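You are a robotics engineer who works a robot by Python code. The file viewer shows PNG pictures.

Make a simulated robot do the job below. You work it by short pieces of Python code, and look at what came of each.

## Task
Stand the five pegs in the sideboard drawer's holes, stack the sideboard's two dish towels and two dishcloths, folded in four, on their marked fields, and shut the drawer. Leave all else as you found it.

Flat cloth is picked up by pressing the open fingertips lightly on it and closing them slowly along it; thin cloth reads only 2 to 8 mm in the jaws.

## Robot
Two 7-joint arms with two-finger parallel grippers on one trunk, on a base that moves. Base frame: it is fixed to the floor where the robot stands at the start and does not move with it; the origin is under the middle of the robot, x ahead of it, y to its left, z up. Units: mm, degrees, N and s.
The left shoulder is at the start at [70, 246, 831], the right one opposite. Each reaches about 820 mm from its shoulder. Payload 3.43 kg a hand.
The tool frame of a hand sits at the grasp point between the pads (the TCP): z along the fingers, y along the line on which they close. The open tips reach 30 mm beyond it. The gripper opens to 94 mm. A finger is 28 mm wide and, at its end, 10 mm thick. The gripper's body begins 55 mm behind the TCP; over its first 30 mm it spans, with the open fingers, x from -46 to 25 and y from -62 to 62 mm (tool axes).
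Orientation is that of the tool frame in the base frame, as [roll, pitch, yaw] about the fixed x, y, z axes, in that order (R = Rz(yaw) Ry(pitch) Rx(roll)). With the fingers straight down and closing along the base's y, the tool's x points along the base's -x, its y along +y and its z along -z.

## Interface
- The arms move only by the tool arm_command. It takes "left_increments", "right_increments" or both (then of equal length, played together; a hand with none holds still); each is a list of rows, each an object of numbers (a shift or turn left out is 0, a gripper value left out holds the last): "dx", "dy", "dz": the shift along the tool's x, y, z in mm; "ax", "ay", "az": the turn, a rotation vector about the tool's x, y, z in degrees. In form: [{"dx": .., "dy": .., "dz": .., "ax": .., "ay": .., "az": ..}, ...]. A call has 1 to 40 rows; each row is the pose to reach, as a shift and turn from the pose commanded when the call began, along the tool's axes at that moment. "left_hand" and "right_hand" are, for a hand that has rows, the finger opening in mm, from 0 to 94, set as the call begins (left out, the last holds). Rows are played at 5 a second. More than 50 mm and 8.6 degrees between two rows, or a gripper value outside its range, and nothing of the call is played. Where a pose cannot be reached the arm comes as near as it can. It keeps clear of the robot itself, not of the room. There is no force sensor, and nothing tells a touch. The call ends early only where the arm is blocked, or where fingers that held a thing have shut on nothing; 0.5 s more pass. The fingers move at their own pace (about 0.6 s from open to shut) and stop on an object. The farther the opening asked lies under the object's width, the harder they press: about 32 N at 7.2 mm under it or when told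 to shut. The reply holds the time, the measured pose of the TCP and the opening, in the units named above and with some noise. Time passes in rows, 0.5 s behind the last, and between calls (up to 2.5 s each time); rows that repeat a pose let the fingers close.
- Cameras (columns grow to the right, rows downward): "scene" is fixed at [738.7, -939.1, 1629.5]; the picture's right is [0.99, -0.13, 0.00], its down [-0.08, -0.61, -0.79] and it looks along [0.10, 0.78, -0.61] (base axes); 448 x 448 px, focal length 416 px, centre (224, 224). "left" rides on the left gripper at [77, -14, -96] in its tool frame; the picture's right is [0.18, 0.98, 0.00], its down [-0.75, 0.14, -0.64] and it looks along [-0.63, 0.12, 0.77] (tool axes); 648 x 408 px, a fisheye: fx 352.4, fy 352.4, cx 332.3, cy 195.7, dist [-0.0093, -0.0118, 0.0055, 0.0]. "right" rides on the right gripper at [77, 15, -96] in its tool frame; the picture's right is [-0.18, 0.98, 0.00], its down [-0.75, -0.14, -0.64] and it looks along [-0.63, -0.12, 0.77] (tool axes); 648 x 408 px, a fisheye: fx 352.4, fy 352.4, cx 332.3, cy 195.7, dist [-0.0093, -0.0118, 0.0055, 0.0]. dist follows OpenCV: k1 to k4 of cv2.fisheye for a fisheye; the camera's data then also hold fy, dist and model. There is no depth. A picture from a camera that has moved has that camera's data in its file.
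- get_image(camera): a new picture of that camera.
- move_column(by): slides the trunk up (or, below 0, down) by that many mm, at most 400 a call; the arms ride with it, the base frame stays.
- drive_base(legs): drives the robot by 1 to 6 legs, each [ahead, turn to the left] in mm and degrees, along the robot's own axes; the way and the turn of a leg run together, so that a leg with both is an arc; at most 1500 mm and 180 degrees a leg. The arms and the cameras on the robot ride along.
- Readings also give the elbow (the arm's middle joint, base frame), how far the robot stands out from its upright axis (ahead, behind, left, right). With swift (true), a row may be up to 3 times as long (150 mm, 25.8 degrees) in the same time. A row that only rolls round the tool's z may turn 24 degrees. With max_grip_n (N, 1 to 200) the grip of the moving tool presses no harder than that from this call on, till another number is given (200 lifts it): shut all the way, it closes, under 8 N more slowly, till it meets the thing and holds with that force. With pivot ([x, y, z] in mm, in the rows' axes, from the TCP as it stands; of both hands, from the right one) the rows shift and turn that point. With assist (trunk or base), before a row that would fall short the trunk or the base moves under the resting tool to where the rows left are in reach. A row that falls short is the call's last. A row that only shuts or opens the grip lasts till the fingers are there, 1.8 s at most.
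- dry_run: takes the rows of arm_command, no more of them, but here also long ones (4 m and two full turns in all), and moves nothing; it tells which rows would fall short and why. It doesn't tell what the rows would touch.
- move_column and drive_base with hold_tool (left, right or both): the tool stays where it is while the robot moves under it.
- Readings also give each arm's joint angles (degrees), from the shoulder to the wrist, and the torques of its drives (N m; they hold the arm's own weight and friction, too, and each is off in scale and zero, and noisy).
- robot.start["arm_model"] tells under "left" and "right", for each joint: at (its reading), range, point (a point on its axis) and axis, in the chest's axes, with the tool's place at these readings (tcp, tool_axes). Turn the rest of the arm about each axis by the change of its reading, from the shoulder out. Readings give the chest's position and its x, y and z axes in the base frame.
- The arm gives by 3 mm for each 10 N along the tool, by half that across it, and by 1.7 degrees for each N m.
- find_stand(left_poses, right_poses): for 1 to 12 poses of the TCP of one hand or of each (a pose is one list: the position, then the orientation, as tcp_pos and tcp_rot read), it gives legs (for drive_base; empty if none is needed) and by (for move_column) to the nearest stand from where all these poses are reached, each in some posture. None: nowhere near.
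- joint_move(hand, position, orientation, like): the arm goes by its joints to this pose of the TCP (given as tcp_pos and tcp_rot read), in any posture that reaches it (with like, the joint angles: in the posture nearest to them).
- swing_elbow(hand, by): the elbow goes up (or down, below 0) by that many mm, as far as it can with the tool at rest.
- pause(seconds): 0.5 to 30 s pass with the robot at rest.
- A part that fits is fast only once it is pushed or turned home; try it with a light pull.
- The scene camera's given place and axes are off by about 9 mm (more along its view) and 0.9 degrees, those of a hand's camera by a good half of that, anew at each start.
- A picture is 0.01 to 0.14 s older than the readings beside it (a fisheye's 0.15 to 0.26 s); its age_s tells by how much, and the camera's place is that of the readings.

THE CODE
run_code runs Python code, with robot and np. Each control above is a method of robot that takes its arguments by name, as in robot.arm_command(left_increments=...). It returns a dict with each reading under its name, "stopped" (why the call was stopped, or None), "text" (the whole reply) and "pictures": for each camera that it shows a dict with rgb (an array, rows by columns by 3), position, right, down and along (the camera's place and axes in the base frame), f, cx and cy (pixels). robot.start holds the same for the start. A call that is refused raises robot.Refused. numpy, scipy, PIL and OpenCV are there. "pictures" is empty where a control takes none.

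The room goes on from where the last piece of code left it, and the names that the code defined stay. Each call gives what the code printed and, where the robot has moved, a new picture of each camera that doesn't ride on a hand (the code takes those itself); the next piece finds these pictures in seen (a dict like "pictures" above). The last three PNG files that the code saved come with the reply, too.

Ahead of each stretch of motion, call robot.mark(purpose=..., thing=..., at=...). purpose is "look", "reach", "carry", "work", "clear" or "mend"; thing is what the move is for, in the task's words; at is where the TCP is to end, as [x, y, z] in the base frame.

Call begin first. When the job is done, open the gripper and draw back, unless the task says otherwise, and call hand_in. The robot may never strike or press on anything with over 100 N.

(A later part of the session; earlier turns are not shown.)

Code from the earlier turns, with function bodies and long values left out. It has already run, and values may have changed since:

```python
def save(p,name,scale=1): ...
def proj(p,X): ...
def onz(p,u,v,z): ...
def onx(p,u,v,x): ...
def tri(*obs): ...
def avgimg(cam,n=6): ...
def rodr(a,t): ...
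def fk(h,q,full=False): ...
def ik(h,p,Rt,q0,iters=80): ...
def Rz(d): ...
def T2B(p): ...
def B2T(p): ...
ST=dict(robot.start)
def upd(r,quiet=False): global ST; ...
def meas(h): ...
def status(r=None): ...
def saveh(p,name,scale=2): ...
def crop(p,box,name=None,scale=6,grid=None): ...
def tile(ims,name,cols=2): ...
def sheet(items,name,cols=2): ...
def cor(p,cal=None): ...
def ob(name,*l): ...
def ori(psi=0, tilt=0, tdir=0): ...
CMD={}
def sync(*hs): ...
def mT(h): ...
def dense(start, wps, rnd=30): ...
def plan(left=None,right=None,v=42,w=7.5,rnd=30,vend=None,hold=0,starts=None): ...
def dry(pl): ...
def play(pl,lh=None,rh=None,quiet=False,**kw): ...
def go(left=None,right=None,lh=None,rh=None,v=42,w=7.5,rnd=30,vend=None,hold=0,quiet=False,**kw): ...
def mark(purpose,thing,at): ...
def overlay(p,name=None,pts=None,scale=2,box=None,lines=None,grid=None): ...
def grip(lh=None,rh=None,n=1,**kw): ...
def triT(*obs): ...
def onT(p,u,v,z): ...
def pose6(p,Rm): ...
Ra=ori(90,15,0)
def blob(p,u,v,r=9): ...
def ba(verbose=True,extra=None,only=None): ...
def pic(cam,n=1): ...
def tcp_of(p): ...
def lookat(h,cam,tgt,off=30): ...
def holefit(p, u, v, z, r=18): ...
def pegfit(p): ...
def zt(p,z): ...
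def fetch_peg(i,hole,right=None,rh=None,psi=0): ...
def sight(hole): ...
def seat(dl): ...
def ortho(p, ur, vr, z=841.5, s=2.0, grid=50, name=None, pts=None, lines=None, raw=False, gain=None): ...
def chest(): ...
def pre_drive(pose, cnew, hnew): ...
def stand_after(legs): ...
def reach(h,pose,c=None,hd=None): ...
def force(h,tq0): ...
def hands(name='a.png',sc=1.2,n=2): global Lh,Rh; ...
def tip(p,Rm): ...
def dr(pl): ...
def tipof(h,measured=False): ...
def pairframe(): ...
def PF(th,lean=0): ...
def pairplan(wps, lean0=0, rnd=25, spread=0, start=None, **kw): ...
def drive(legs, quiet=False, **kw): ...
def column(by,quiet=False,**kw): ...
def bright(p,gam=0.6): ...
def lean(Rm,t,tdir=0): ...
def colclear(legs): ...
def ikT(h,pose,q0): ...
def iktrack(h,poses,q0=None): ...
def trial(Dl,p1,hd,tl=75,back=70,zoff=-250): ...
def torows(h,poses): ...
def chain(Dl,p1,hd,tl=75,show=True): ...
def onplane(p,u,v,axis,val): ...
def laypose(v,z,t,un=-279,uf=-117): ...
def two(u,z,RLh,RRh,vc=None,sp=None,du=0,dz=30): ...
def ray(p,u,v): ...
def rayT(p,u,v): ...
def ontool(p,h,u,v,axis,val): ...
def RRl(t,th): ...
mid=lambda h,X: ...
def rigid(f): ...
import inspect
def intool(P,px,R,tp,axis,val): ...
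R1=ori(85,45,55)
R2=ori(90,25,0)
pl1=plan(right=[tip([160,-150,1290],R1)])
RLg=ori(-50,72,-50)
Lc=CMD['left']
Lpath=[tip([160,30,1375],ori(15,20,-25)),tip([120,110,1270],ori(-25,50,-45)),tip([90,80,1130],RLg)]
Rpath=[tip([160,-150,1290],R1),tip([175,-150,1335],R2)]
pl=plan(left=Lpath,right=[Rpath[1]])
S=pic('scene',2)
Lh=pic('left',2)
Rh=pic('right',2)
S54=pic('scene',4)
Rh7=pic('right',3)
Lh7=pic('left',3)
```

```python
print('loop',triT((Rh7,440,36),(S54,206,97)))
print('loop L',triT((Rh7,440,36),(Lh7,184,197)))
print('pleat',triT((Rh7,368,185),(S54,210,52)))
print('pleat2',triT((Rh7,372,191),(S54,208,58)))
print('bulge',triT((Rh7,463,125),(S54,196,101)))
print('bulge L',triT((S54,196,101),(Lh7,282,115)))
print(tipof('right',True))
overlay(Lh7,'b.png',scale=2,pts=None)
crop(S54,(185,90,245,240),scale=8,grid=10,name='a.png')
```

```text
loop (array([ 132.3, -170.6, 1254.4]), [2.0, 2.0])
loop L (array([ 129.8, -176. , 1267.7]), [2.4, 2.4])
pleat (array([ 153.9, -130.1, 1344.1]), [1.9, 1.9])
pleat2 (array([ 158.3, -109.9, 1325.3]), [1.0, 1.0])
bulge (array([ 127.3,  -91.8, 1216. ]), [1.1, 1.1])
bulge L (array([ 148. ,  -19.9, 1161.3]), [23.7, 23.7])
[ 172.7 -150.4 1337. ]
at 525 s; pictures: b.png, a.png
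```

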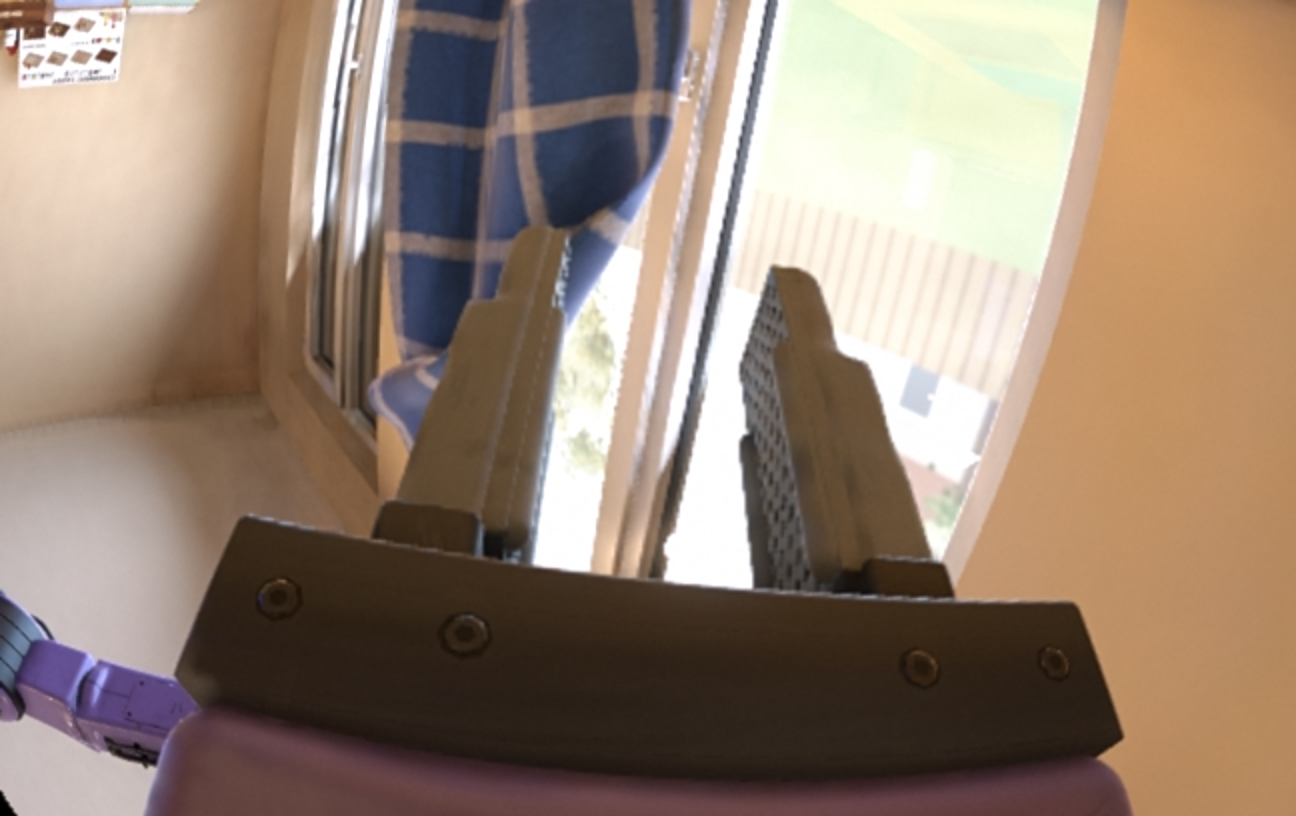

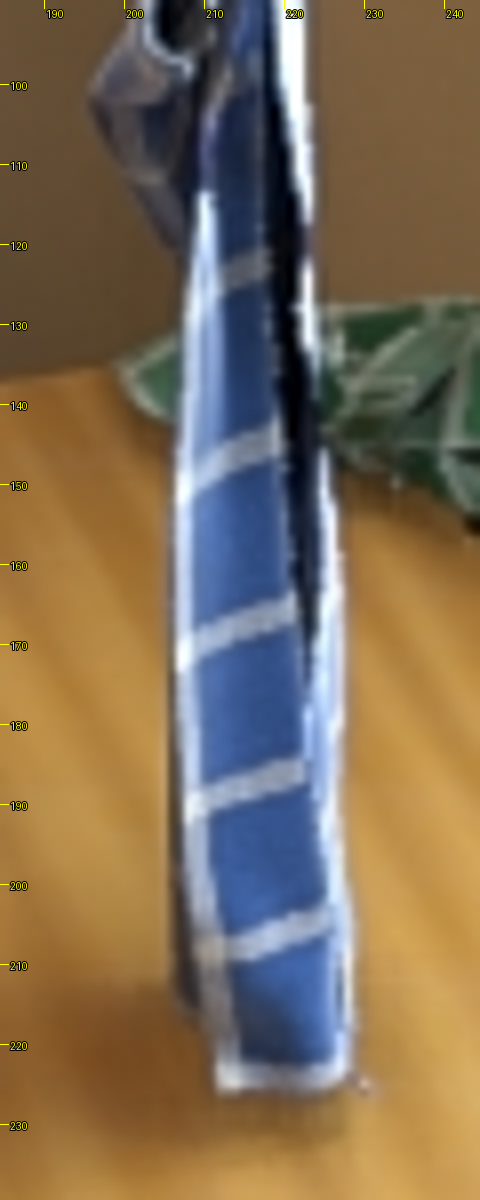

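```python
RL1=ori(-78,75,-78)
Lp=[tip([150,40,1290],RL1)]
print(iktrack('left',[tip([120,60,1210],ori(-64,73,-64))]+Lp))
pl=plan(left=Lp); ok=dr(pl)
if ok:
    mark('reach','blue towel second corner',[150,40,1290])
    r=play(pl)
    Lh8=pic('left',3); S55=pic('scene',2)
    overlay(Lh8,'b.png',scale=2.2)
```

```text
[([109, 86, 74, 121, -21, -40, -49], 0), ([112, 70, 79, 101, 0, -61, -51], 0)]
7 rows: every row is in reach
left T [ 141.7   69.2 1299.3] z [0.2, -0.94, -0.26] y [0.98, 0.21, 0.0] gap 39.6 q [108, 71, 85, 102, -3, -62, -48]
right T [ 160.1 -149.5 1363.5] z [0.42, -0.0, -0.91] y [-0.91, 0.0, -0.42] gap 2.2 q [164, -2, 34, 78, 0, -79, -30]
t 527.2 chest T [-376.7 -119.5 1253.6] hd 0.66
rows 7 err {'left': array([-2.3,  0.9,  1.5])} {'left': np.float64(0.18)}
at 527 s; pictures: scene, b.png
```

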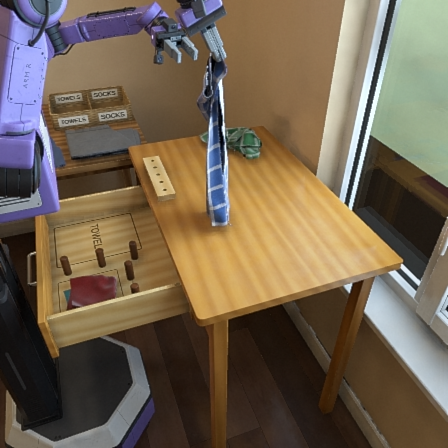

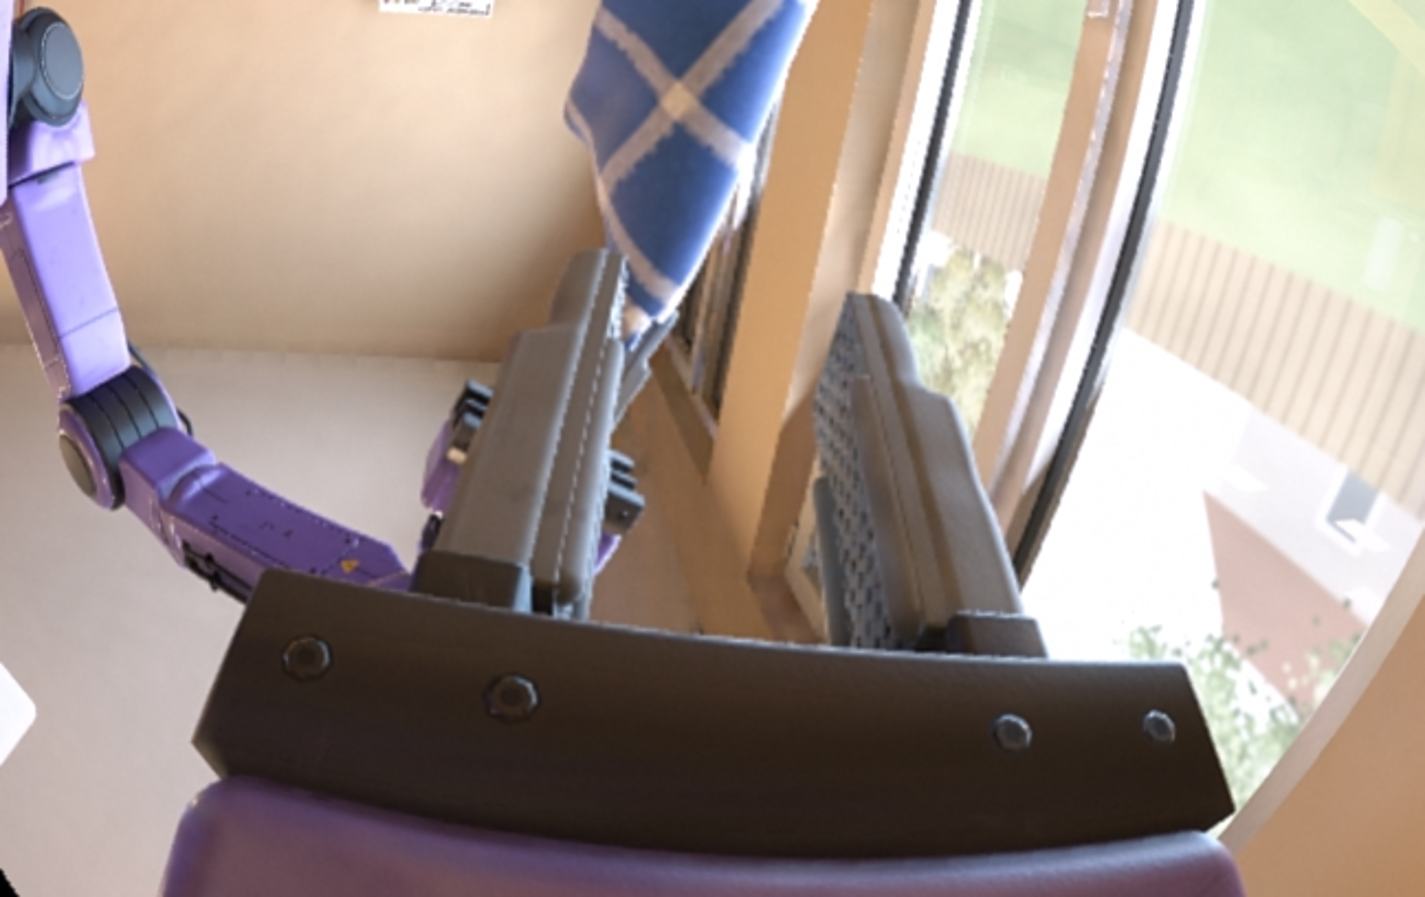

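```python
im=crop(Lh8,(240,0,380,200),scale=7,grid=10,name='b.png')
for n,p in (('tips',tipof('right',True)),('pleat',[154,-130,1344]),('pleat2',[158,-110,1325]),('bulge',[127,-92,1216]),('loop',[131,-173,1260])):
    print(n,np.round(proj(Lh8,T2B(np.array(p,float))),1),np.round(proj(Lh7,T2B(np.array(p,float))),1))
```

```text
tips [299.3 129.3] [227.2 250.1]
pleat [281.7 141.2] [221.2 266.7]
pleat2 [292.1 127.6] [232.6 261.4]
bulge [277.6  -8.6] [219.1 180.5]
loop [265.5  44.7] [190.1 191.4]
at 527 s; pictures: b.png
```

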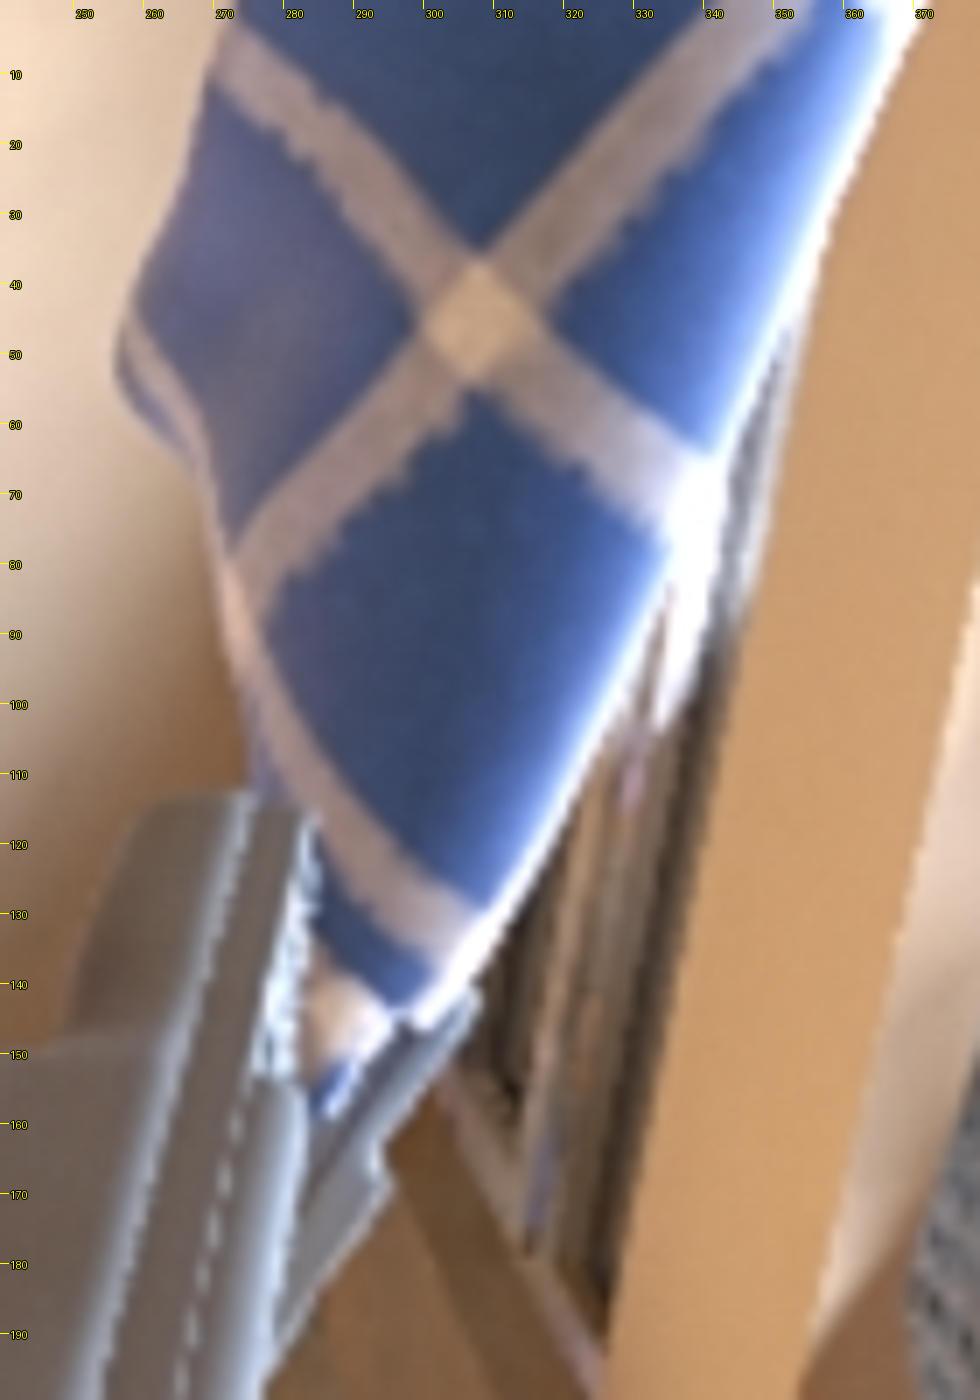

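```python
R3=ori(180,25,0)
pl=plan(right=[tip([170,-150,1335],R3)],w=9); 
print(iktrack('right',[tip([170,-150,1335],ori(135,25,0)),tip([170,-150,1335],R3)]))
if dr(pl):
    mark('work','blue towel',[170,-150,1335])
    r=play(pl)
    robot.pause(seconds=1.0)
    Lh9=pic('left',3); S56=pic('scene',3); Rh9=pic('right',2)
    tile([crop(Lh9,(220,0,400,200),scale=5,grid=20),crop(S56,(175,30,255,230),scale=5,grid=10)],'a.png')
    overlay(Rh9,'b.png',scale=2)
```

```text
[([159, 5, 44, 79, -12, -83, -66], 0), ([152, 10, 54, 79, -21, -89, -103], 0)]
12 rows: every row is in reach
left T [ 142.4   69.7 1299.1] z [0.19, -0.95, -0.26] y [0.98, 0.2, 0.0] gap 39.6 q [108, 70, 85, 101, -2, -62, -48]
right T [ 155.1 -149.7 1363. ] z [0.43, -0.0, -0.9] y [-0.0, -1.0, 0.0] gap 2.2 q [153, 10, 53, 80, -21, -89, -103]
t 530.0 chest T [-376.4 -119.5 1253.6] hd 0.66
rows 12 err {'right': array([-2.2,  0.3,  0.8])} {'right': np.float64(0.32)}
at 531 s; pictures: scene, a.png, b.png
```

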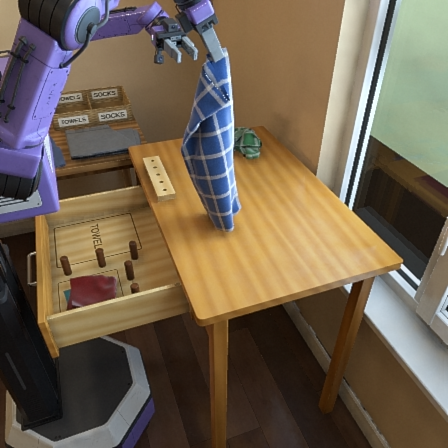

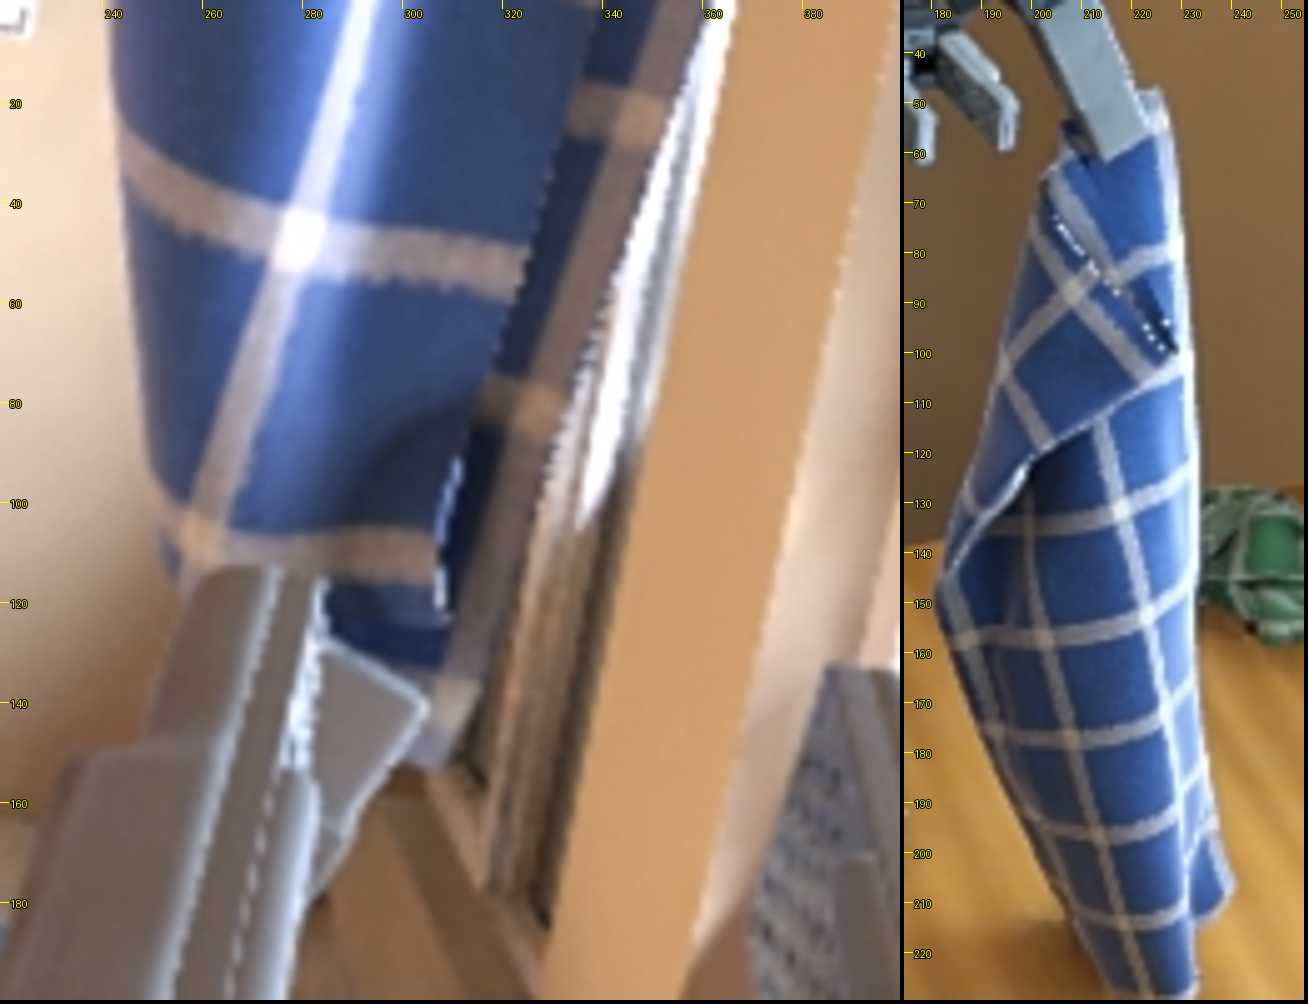

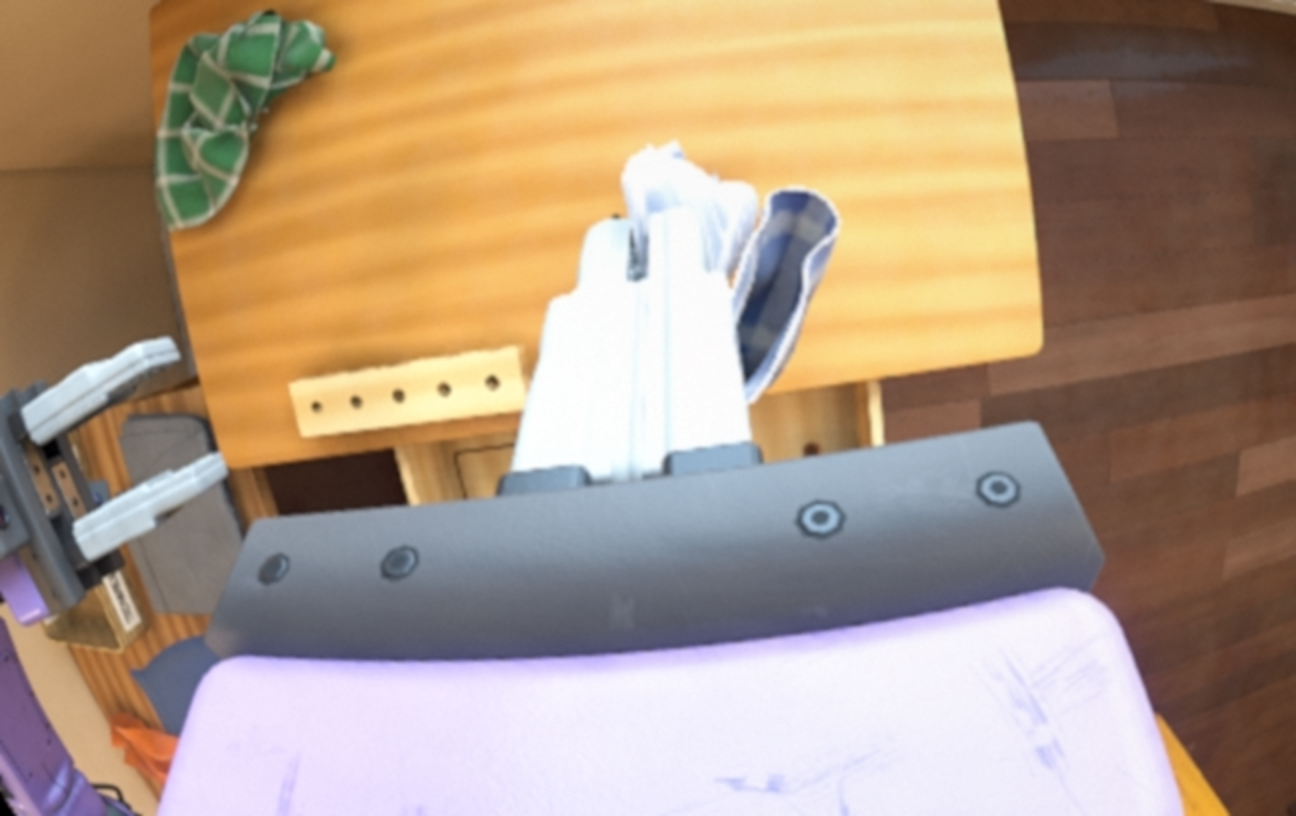

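```python
crop(Rh9,(280,60,430,210),scale=6,grid=10,name='a.png')
print(triT((Lh9,308,122),(Rh9,308,108)))
print(tipof('right',True))
am=robot.start['arm_model']
print({h:[j['range'] for j in am[h]['joints']] if 'joints' in am[h] else am[h].keys() for h in ('left','right')})
```

```text
(array([ 179.8, -142.2, 1324.6]), [0.2, 0.2])
[ 167.9 -149.8 1335.9]
{'left': dict_keys(['at', 'range', 'point', 'axis', 'slides', 'tcp', 'tool_axes']), 'right': dict_keys(['at', 'range', 'point', 'axis', 'slides', 'tcp', 'tool_axes'])}
at 531 s; pictures: a.png
```

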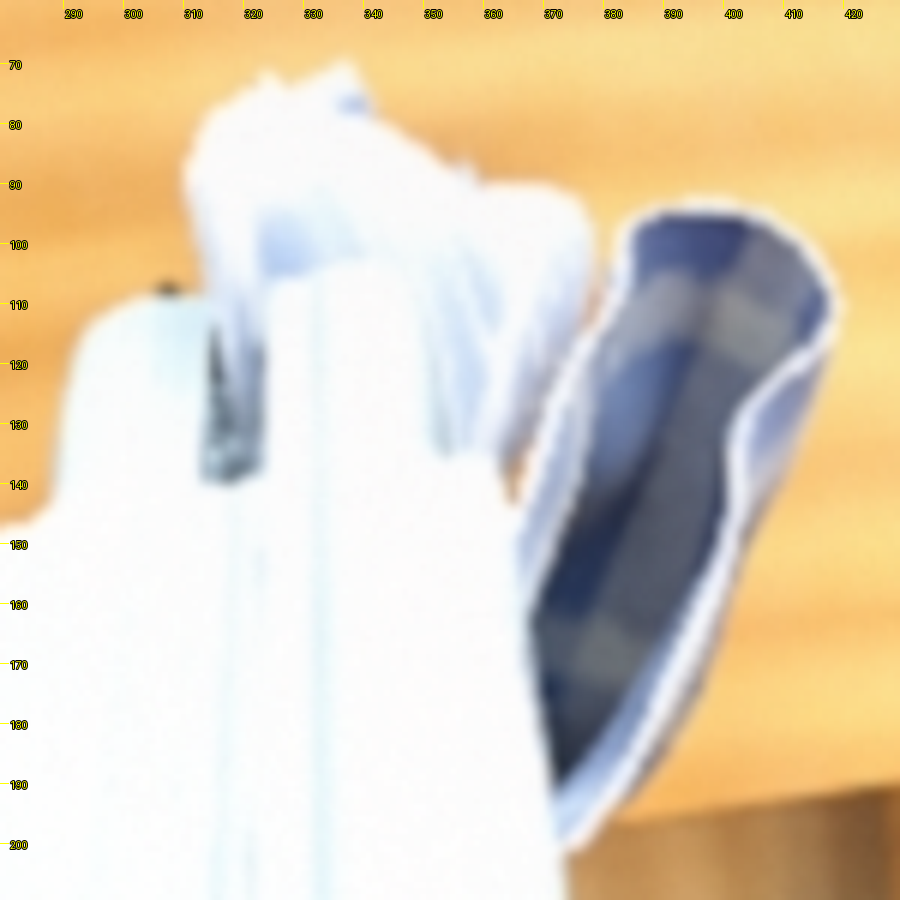

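```python
print([np.round(x) for x in am['right']['range']])
R4=ori(180,80,0)
print(iktrack('right',[tip([180,-150,1345],ori(180,52,0)),tip([190,-150,1355],R4)]))
pl=plan(right=[tip([190,-150,1355],R4)],w=8.4)
if dr(pl):
    mark('work','blue towel',[190,-150,1355])
    r=play(pl)
    robot.pause(seconds=0.8)
    Lh9=pic('left',2); S56=pic('scene',3)
    tile([overlay(Lh9,scale=1.6),crop(S56,(165,20,265,240),scale=4,grid=20)],'a.png')
```

```text
[array([-66., 170.]), array([-23., 147.]), array([-147.,  147.]), array([  2., 144.]), array([-164.,  164.]), array([-164.,  164.]), array([-172.,  172.])]
[([166, 11, 47, 102, -53, -59, -90], 0), ([168, 8, 44, 117, -101, -61, -44], 0)]
9 rows: every row is in reach
left T [ 142.    69.9 1299.3] z [0.2, -0.95, -0.26] y [0.98, 0.2, 0.0] gap 39.6 q [108, 70, 85, 101, -2, -62, -48]
right T [ 157.3 -149.4 1361.9] z [0.98, -0.0, -0.17] y [-0.0, -1.0, -0.0] gap 2.2 q [154, 20, 56, 118, -102, -78, -48]
t 533.2 chest T [-376.8 -119.4 1253.4] hd 0.66
rows 9 err {'right': array([-3.1,  0.6,  1.7])} {'right': np.float64(0.19)}
at 534 s; pictures: scene, a.png
```

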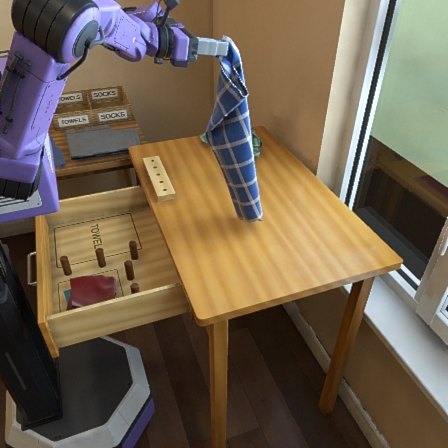

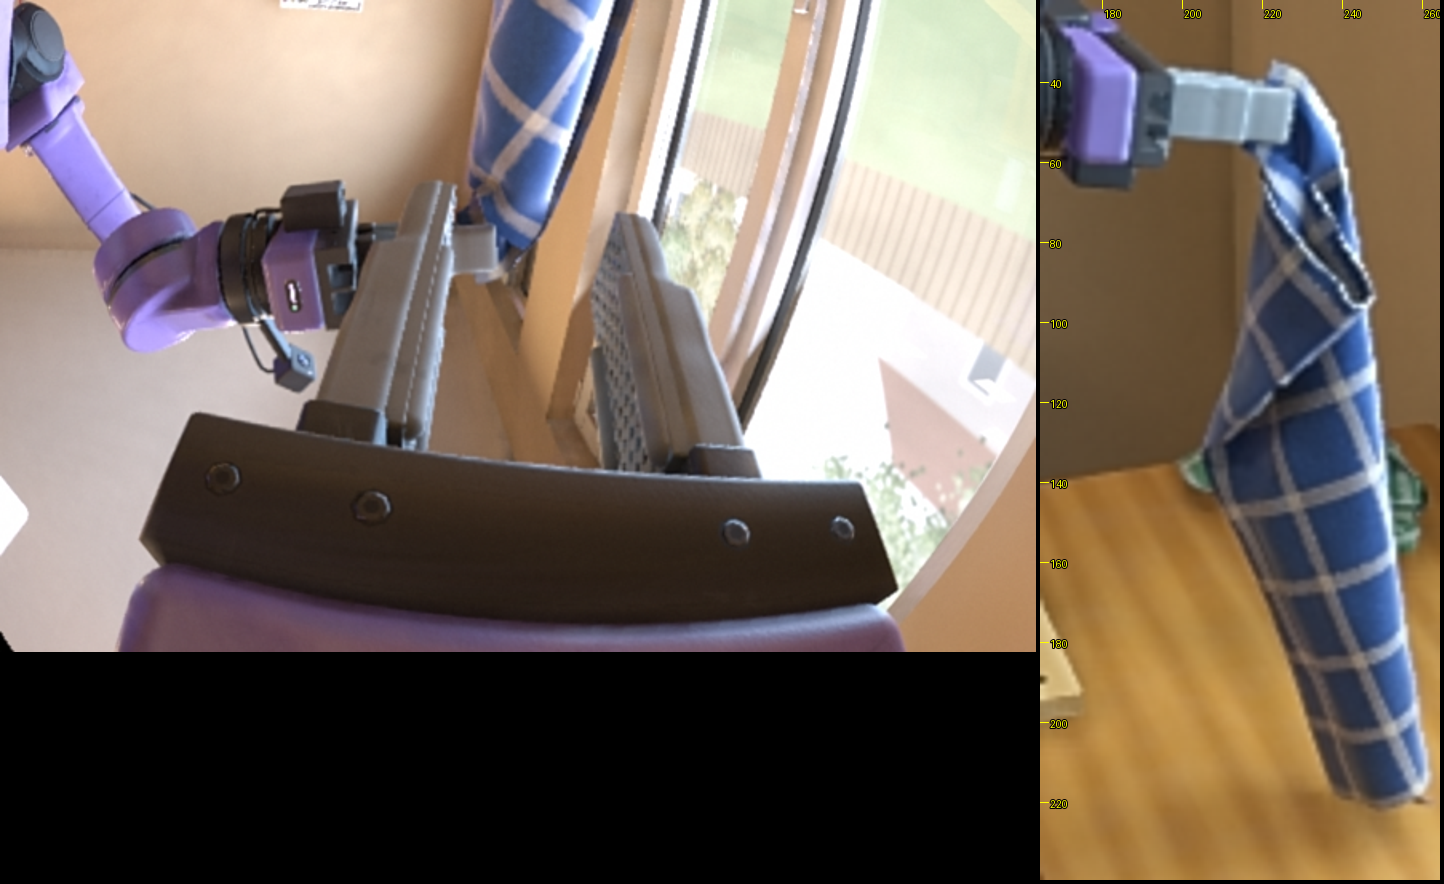

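```python
Lh9=pic('left',4); S56=pic('scene',4); Rh9=pic('right',3)
tile([crop(Lh9,(270,80,370,190),scale=9,grid=10),crop(S56,(205,25,260,110),scale=11,grid=10)],'a.png')
crop(Rh9,(240,20,460,220),scale=5,grid=20,name='b.png')
```

```text
at 536 s; pictures: a.png, b.png
```

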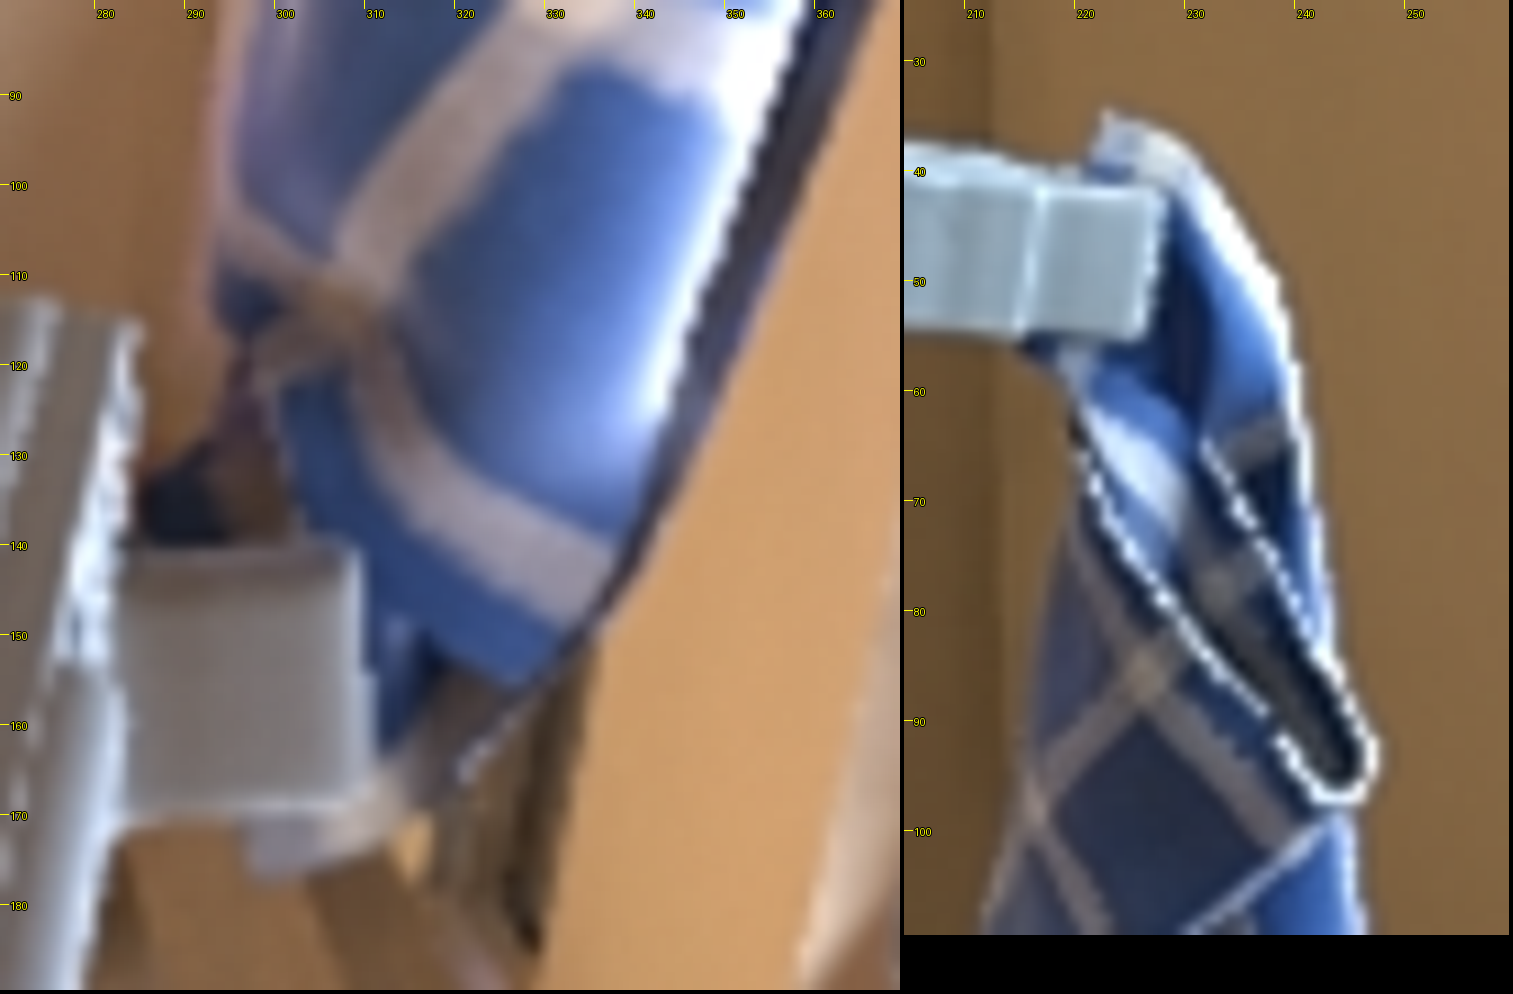

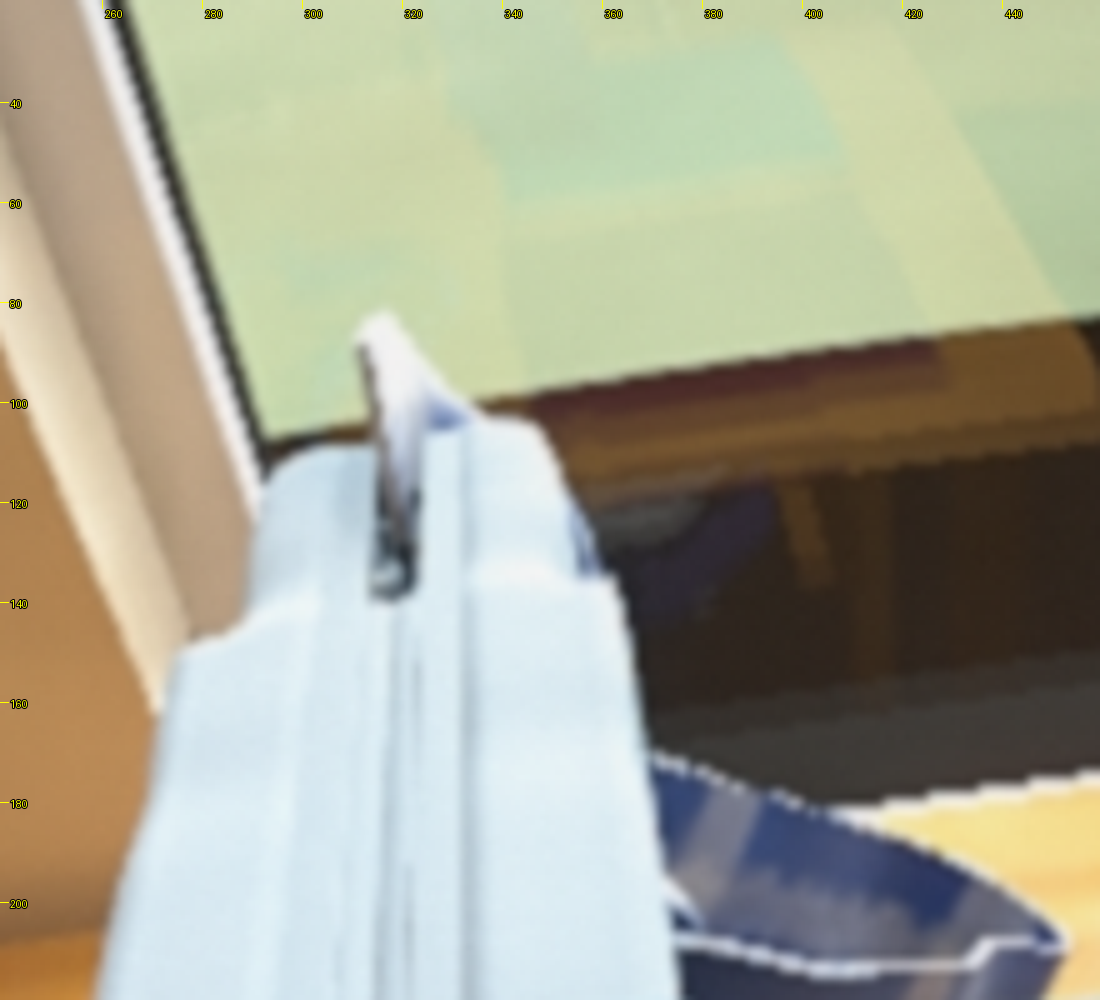

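```python
for z in (1355,1320):
  for t in (80,65):
    print(z,t,iktrack('right',[tip([190,-150,z],ori(180+h,t,h)) for h in (0,20,40,60,75,90)]))
print('loop',triT((S56,245,96),(Rh9,452,208)))
print('pin',triT((S56,219.5,61),(Lh9,297,118)))
print(tipof('right',True))
```

```text
1355 80 [([154, 20, 56, 117, -102, -77, -48], 0), ([150, 37, 56, 123, -123, -53, -65], 0), ([149, 47, 51, 120, -133, -20, -87], 0), ([152, 43, 39, 109, -142, 20, -102], 0), ([147, 39, 38, 97, -154, 46, -107], 0), ([139, 31, 37, 81, -162, 73, -117], 0)]
1355 65 [([153, 21, 60, 109, -82, -73, -68], 0), ([147, 36, 63, 114, -91, -56, -92], 0), ([139, 47, 68, 111, -78, -40, -132], 0), ([107, 50, 102, 102, -55, -54, -170], 0), ([76, 30, 145, 91, -55, -92, -170], 8), ([82, 24, 145, 76, -39, -111, -170], 36)]
1320 80 [([152, 18, 54, 120, -106, -79, -41], 0), ([149, 35, 52, 126, -131, -55, -56], 0), ([146, 47, 49, 123, -149, -22, -73], 0), ([140, 50, 50, 112, -162, 13, -88], 0), ([138, 44, 46, 99, -162, 41, -104], 0), ([136, 33, 38, 84, -162, 71, -120], 0)]
1320 65 [([152, 21, 58, 112, -87, -73, -62], 0), ([146, 36, 60, 118, -98, -54, -86], 0), ([141, 46, 61, 115, -86, -34, -128], 0), ([100, 51, 104, 105, -60, -52, -170], 0), ([71, 32, 145, 95, -58, -89, -170], 14), ([77, 25, 145, 80, -41, -109, -170], 43)]
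loop (array([ 207.9, -219.1, 1262.3]), [2.8, 2.8])
pin (array([ 171. , -153. , 1326.5]), [2.2, 2.2])
[ 186.9 -149.5 1356.7]
at 536 s; pictures: none, as the robot has not moved
```

```python
mark('mend','blue towel',[190,-150,1355])
def rowsT(h,offs):
    Rm=CMD[h][1]
    return [dict(zip(('dx','dy','dz'),map(float,Rm.T@np.array(o,float)))) for o in offs]
offs=[(55,0,-10),(-55,0,20),(55,0,-20),(-55,0,20),(55,0,-20),(0,0,0),(0,0,0)]
r=robot.arm_command(right_increments=rowsT('right',offs),swift=True)
print(r['stopped']); status(r)
robot.pause(seconds=1.5)
Lh9=pic('left',2); S56=pic('scene',3)
tile([overlay(Lh9,scale=1.6),crop(S56,(165,20,285,260),scale=4,grid=20)],'a.png')
```

```text
None
left T [ 142.    69.9 1299.3] z [0.2, -0.95, -0.26] y [0.98, 0.2, 0.0] gap 39.6 q [108, 70, 85, 101, -2, -62, -48]
right T [ 157.3 -149.4 1361.9] z [0.98, -0.0, -0.17] y [-0.0, -1.0, -0.0] gap 2.2 q [154, 20, 56, 118, -102, -78, -48]
t 533.2 chest T [-376.8 -119.4 1253.4] hd 0.66
at 540 s; pictures: scene, a.png
```

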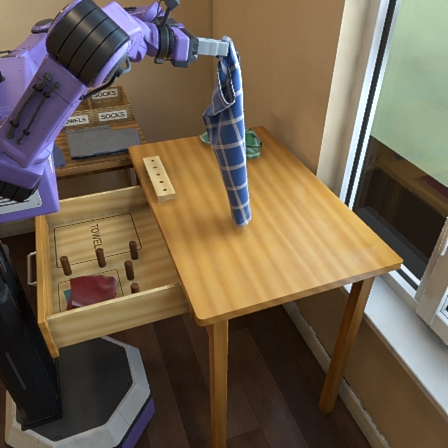

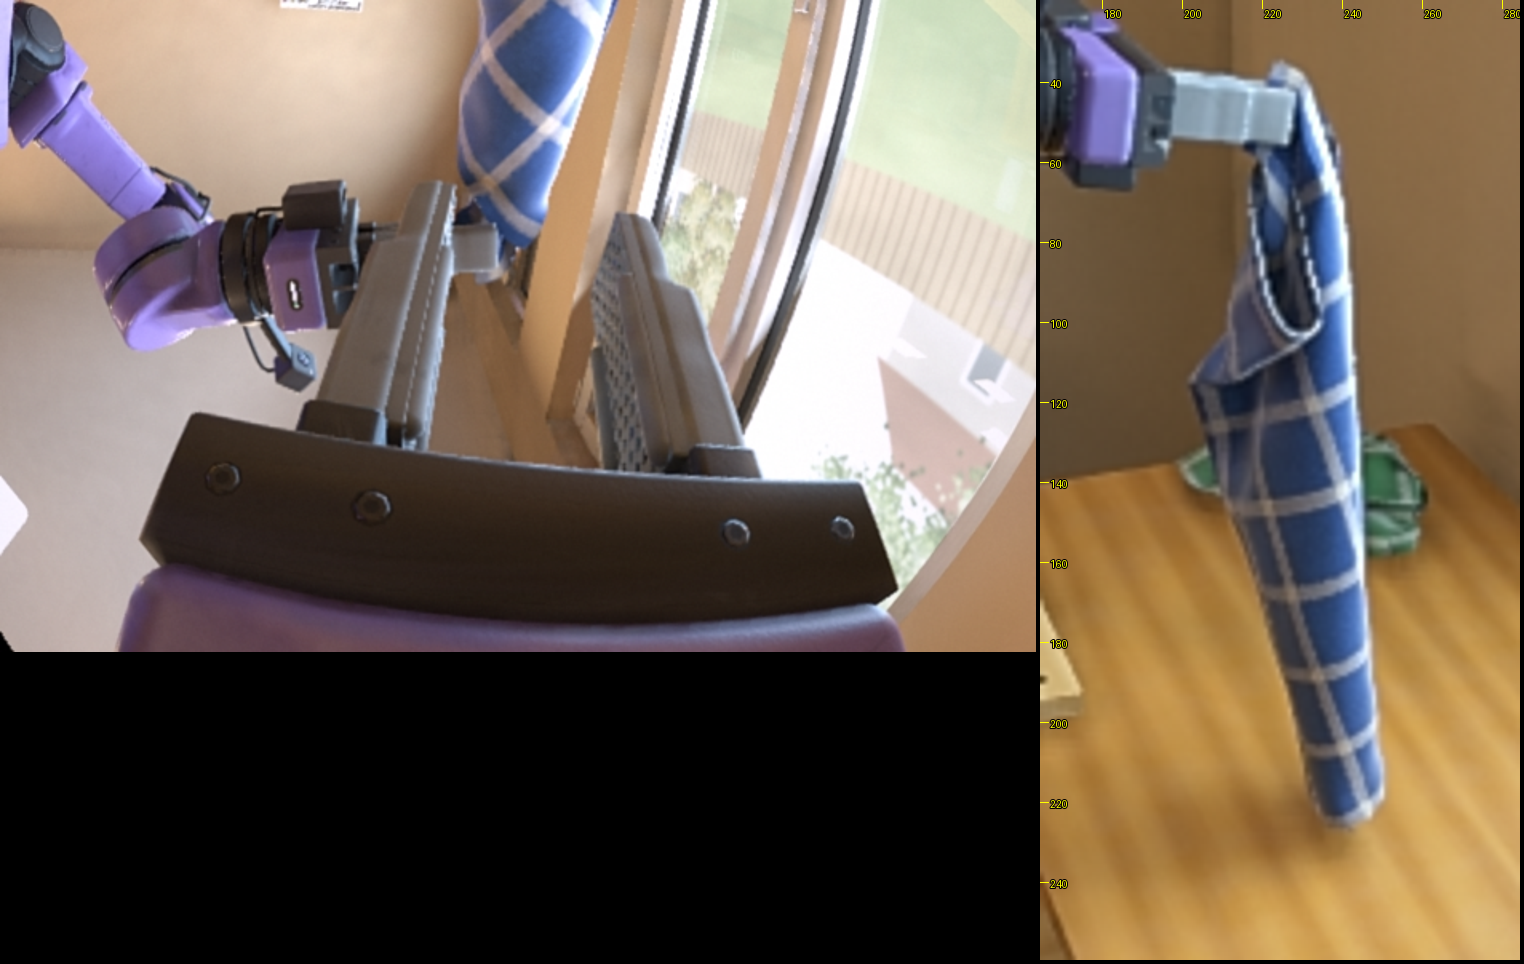

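```python
r=robot.pause(seconds=0.5)
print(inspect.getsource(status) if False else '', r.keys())
try:
    sync()
except Exception as e: print(e)
status()
Rp=[tip([180,-160,1345],ori(160,45,0)),tip([170,-170,1330],ori(110,18,5)),tip([165,-170,1322],ori(55,8,20))]
print(iktrack('right',Rp))
LG=ori(-190,56,-10)
Lp=[tip([110,20,1290],ori(-110,62,-55)),tip([70,-60,1290],ori(-155,56,-28)),tip([50,-140,1290],LG),tip([128,-165,1237],LG)]
print(iktrack('left',Lp))
```

```text
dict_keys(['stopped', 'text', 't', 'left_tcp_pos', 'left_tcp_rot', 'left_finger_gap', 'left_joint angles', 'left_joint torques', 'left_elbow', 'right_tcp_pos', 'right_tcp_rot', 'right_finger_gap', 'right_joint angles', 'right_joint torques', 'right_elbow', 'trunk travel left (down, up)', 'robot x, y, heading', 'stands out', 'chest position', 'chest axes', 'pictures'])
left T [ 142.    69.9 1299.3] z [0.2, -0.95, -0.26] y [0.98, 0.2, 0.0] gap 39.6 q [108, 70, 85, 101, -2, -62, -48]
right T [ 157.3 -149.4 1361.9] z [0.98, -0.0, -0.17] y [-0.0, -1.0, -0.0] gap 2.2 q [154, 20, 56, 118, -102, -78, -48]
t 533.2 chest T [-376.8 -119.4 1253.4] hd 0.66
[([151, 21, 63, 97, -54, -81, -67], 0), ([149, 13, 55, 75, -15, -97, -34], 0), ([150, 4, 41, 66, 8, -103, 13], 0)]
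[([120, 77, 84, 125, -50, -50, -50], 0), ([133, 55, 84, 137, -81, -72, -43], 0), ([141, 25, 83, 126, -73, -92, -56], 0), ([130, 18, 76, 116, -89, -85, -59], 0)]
at 542 s; pictures: scene
```

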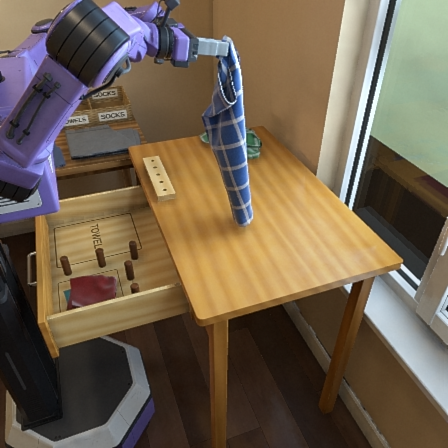

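```python
print(type(ST), list(ST.keys())[:6])
if 'left_tcp_pos' in ST: ST.update({k:v for k,v in r.items() if k!='pictures'})
elif 'r' in ST: ST['r']=r
status()
print(np.round(LG,2))
Lp=[tip([95,40,1290],ori(-110,62,-55)),tip([45,-30,1295],ori(-155,56,-28)),tip([20,-125,1300],LG)]
pl=plan(left=Lp,right=Rp,w=8)
ok=dr(pl)
```

```text
<class 'dict'> ['stopped', 'text', 't', 'left_tcp_pos', 'left_tcp_rot', 'left_finger_gap']
left T [ 142.1   69.6 1299.3] z [0.2, -0.95, -0.26] y [0.98, 0.2, 0.0] gap 39.6 q [108, 70, 85, 101, -2, -62, -48]
right T [ 158.2 -149.8 1361.4] z [0.99, -0.0, -0.17] y [-0.0, -1.0, -0.0] gap 2.2 q [144, 25, 65, 117, -103, -87, -50]
t 542.4 chest T [-376.7 -119.6 1253. ] hd 0.66
[[ 0.6 -0.2  0.8]
 [-0.1 -1.  -0.1]
 [ 0.8 -0.  -0.6]]
24 rows: every row is in reach
at 542 s; pictures: scene
```

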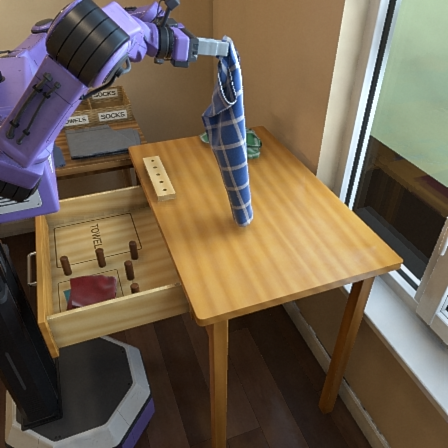

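```python
mark('mend','blue towel',[20,-125,1300])
r=play(pl,lh=26)
r=grip(n=3)
La=pic('left',3); Sa=pic('scene',3); Ra=pic('right',2)
tile([overlay(La,scale=1.6),crop(Sa,(150,20,270,260),scale=4,grid=20),overlay(Ra,scale=1.4)],'a.png')
```

```text
left T [  -3.4 -121.9 1316.5] z [0.82, -0.14, -0.56] y [-0.17, -0.99, 0.0] gap 25.5 q [143, 28, 87, 131, -68, -95, -54]
right T [ 161.4 -172.2 1351.4] z [0.13, 0.04, -0.99] y [-0.82, 0.57, -0.08] gap 2.2 q [147, 8, 49, 66, 2, -106, 18]
t 547.6 chest T [-376.8 -120.1 1253.4] hd 0.66
rows 24 err {'left': array([ 1.1, -1.2, -0.3]), 'right': array([ 0.3, -0.8, -0.3])} {'left': np.float64(0.2), 'right': np.float64(0.21)}
Traceback (most recent call last):
  File "code224", line 4, in <module>
    r=grip(n=3)
  File "code12", line 8, in grip
    return play(pl,lh,rh,**kw)
  File "code8", line 64, in play
    N=len(next(iter(pl.values())));nc=-(-N//40);edges=np.linspace(0,N,nc+1).round().astype(int)
          ~~~~^^^^^^^^^^^^^^^^^^^
StopIteration
at 548 s; pictures: scene
```

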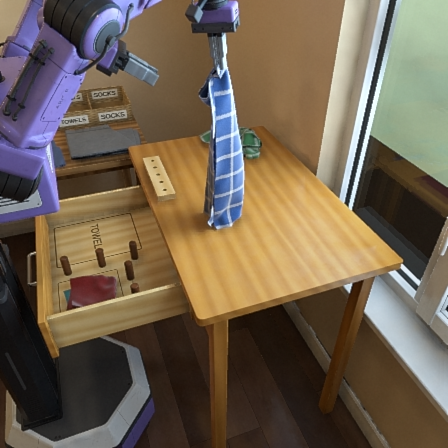

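```python
La=pic('left',3); Sa=pic('scene',3); Ra=pic('right',2)
tile([overlay(La,scale=1.6),crop(Sa,(150,20,270,260),scale=4,grid=20),overlay(Ra,scale=1.4)],'a.png')
```

```text
at 549 s; pictures: a.png
```

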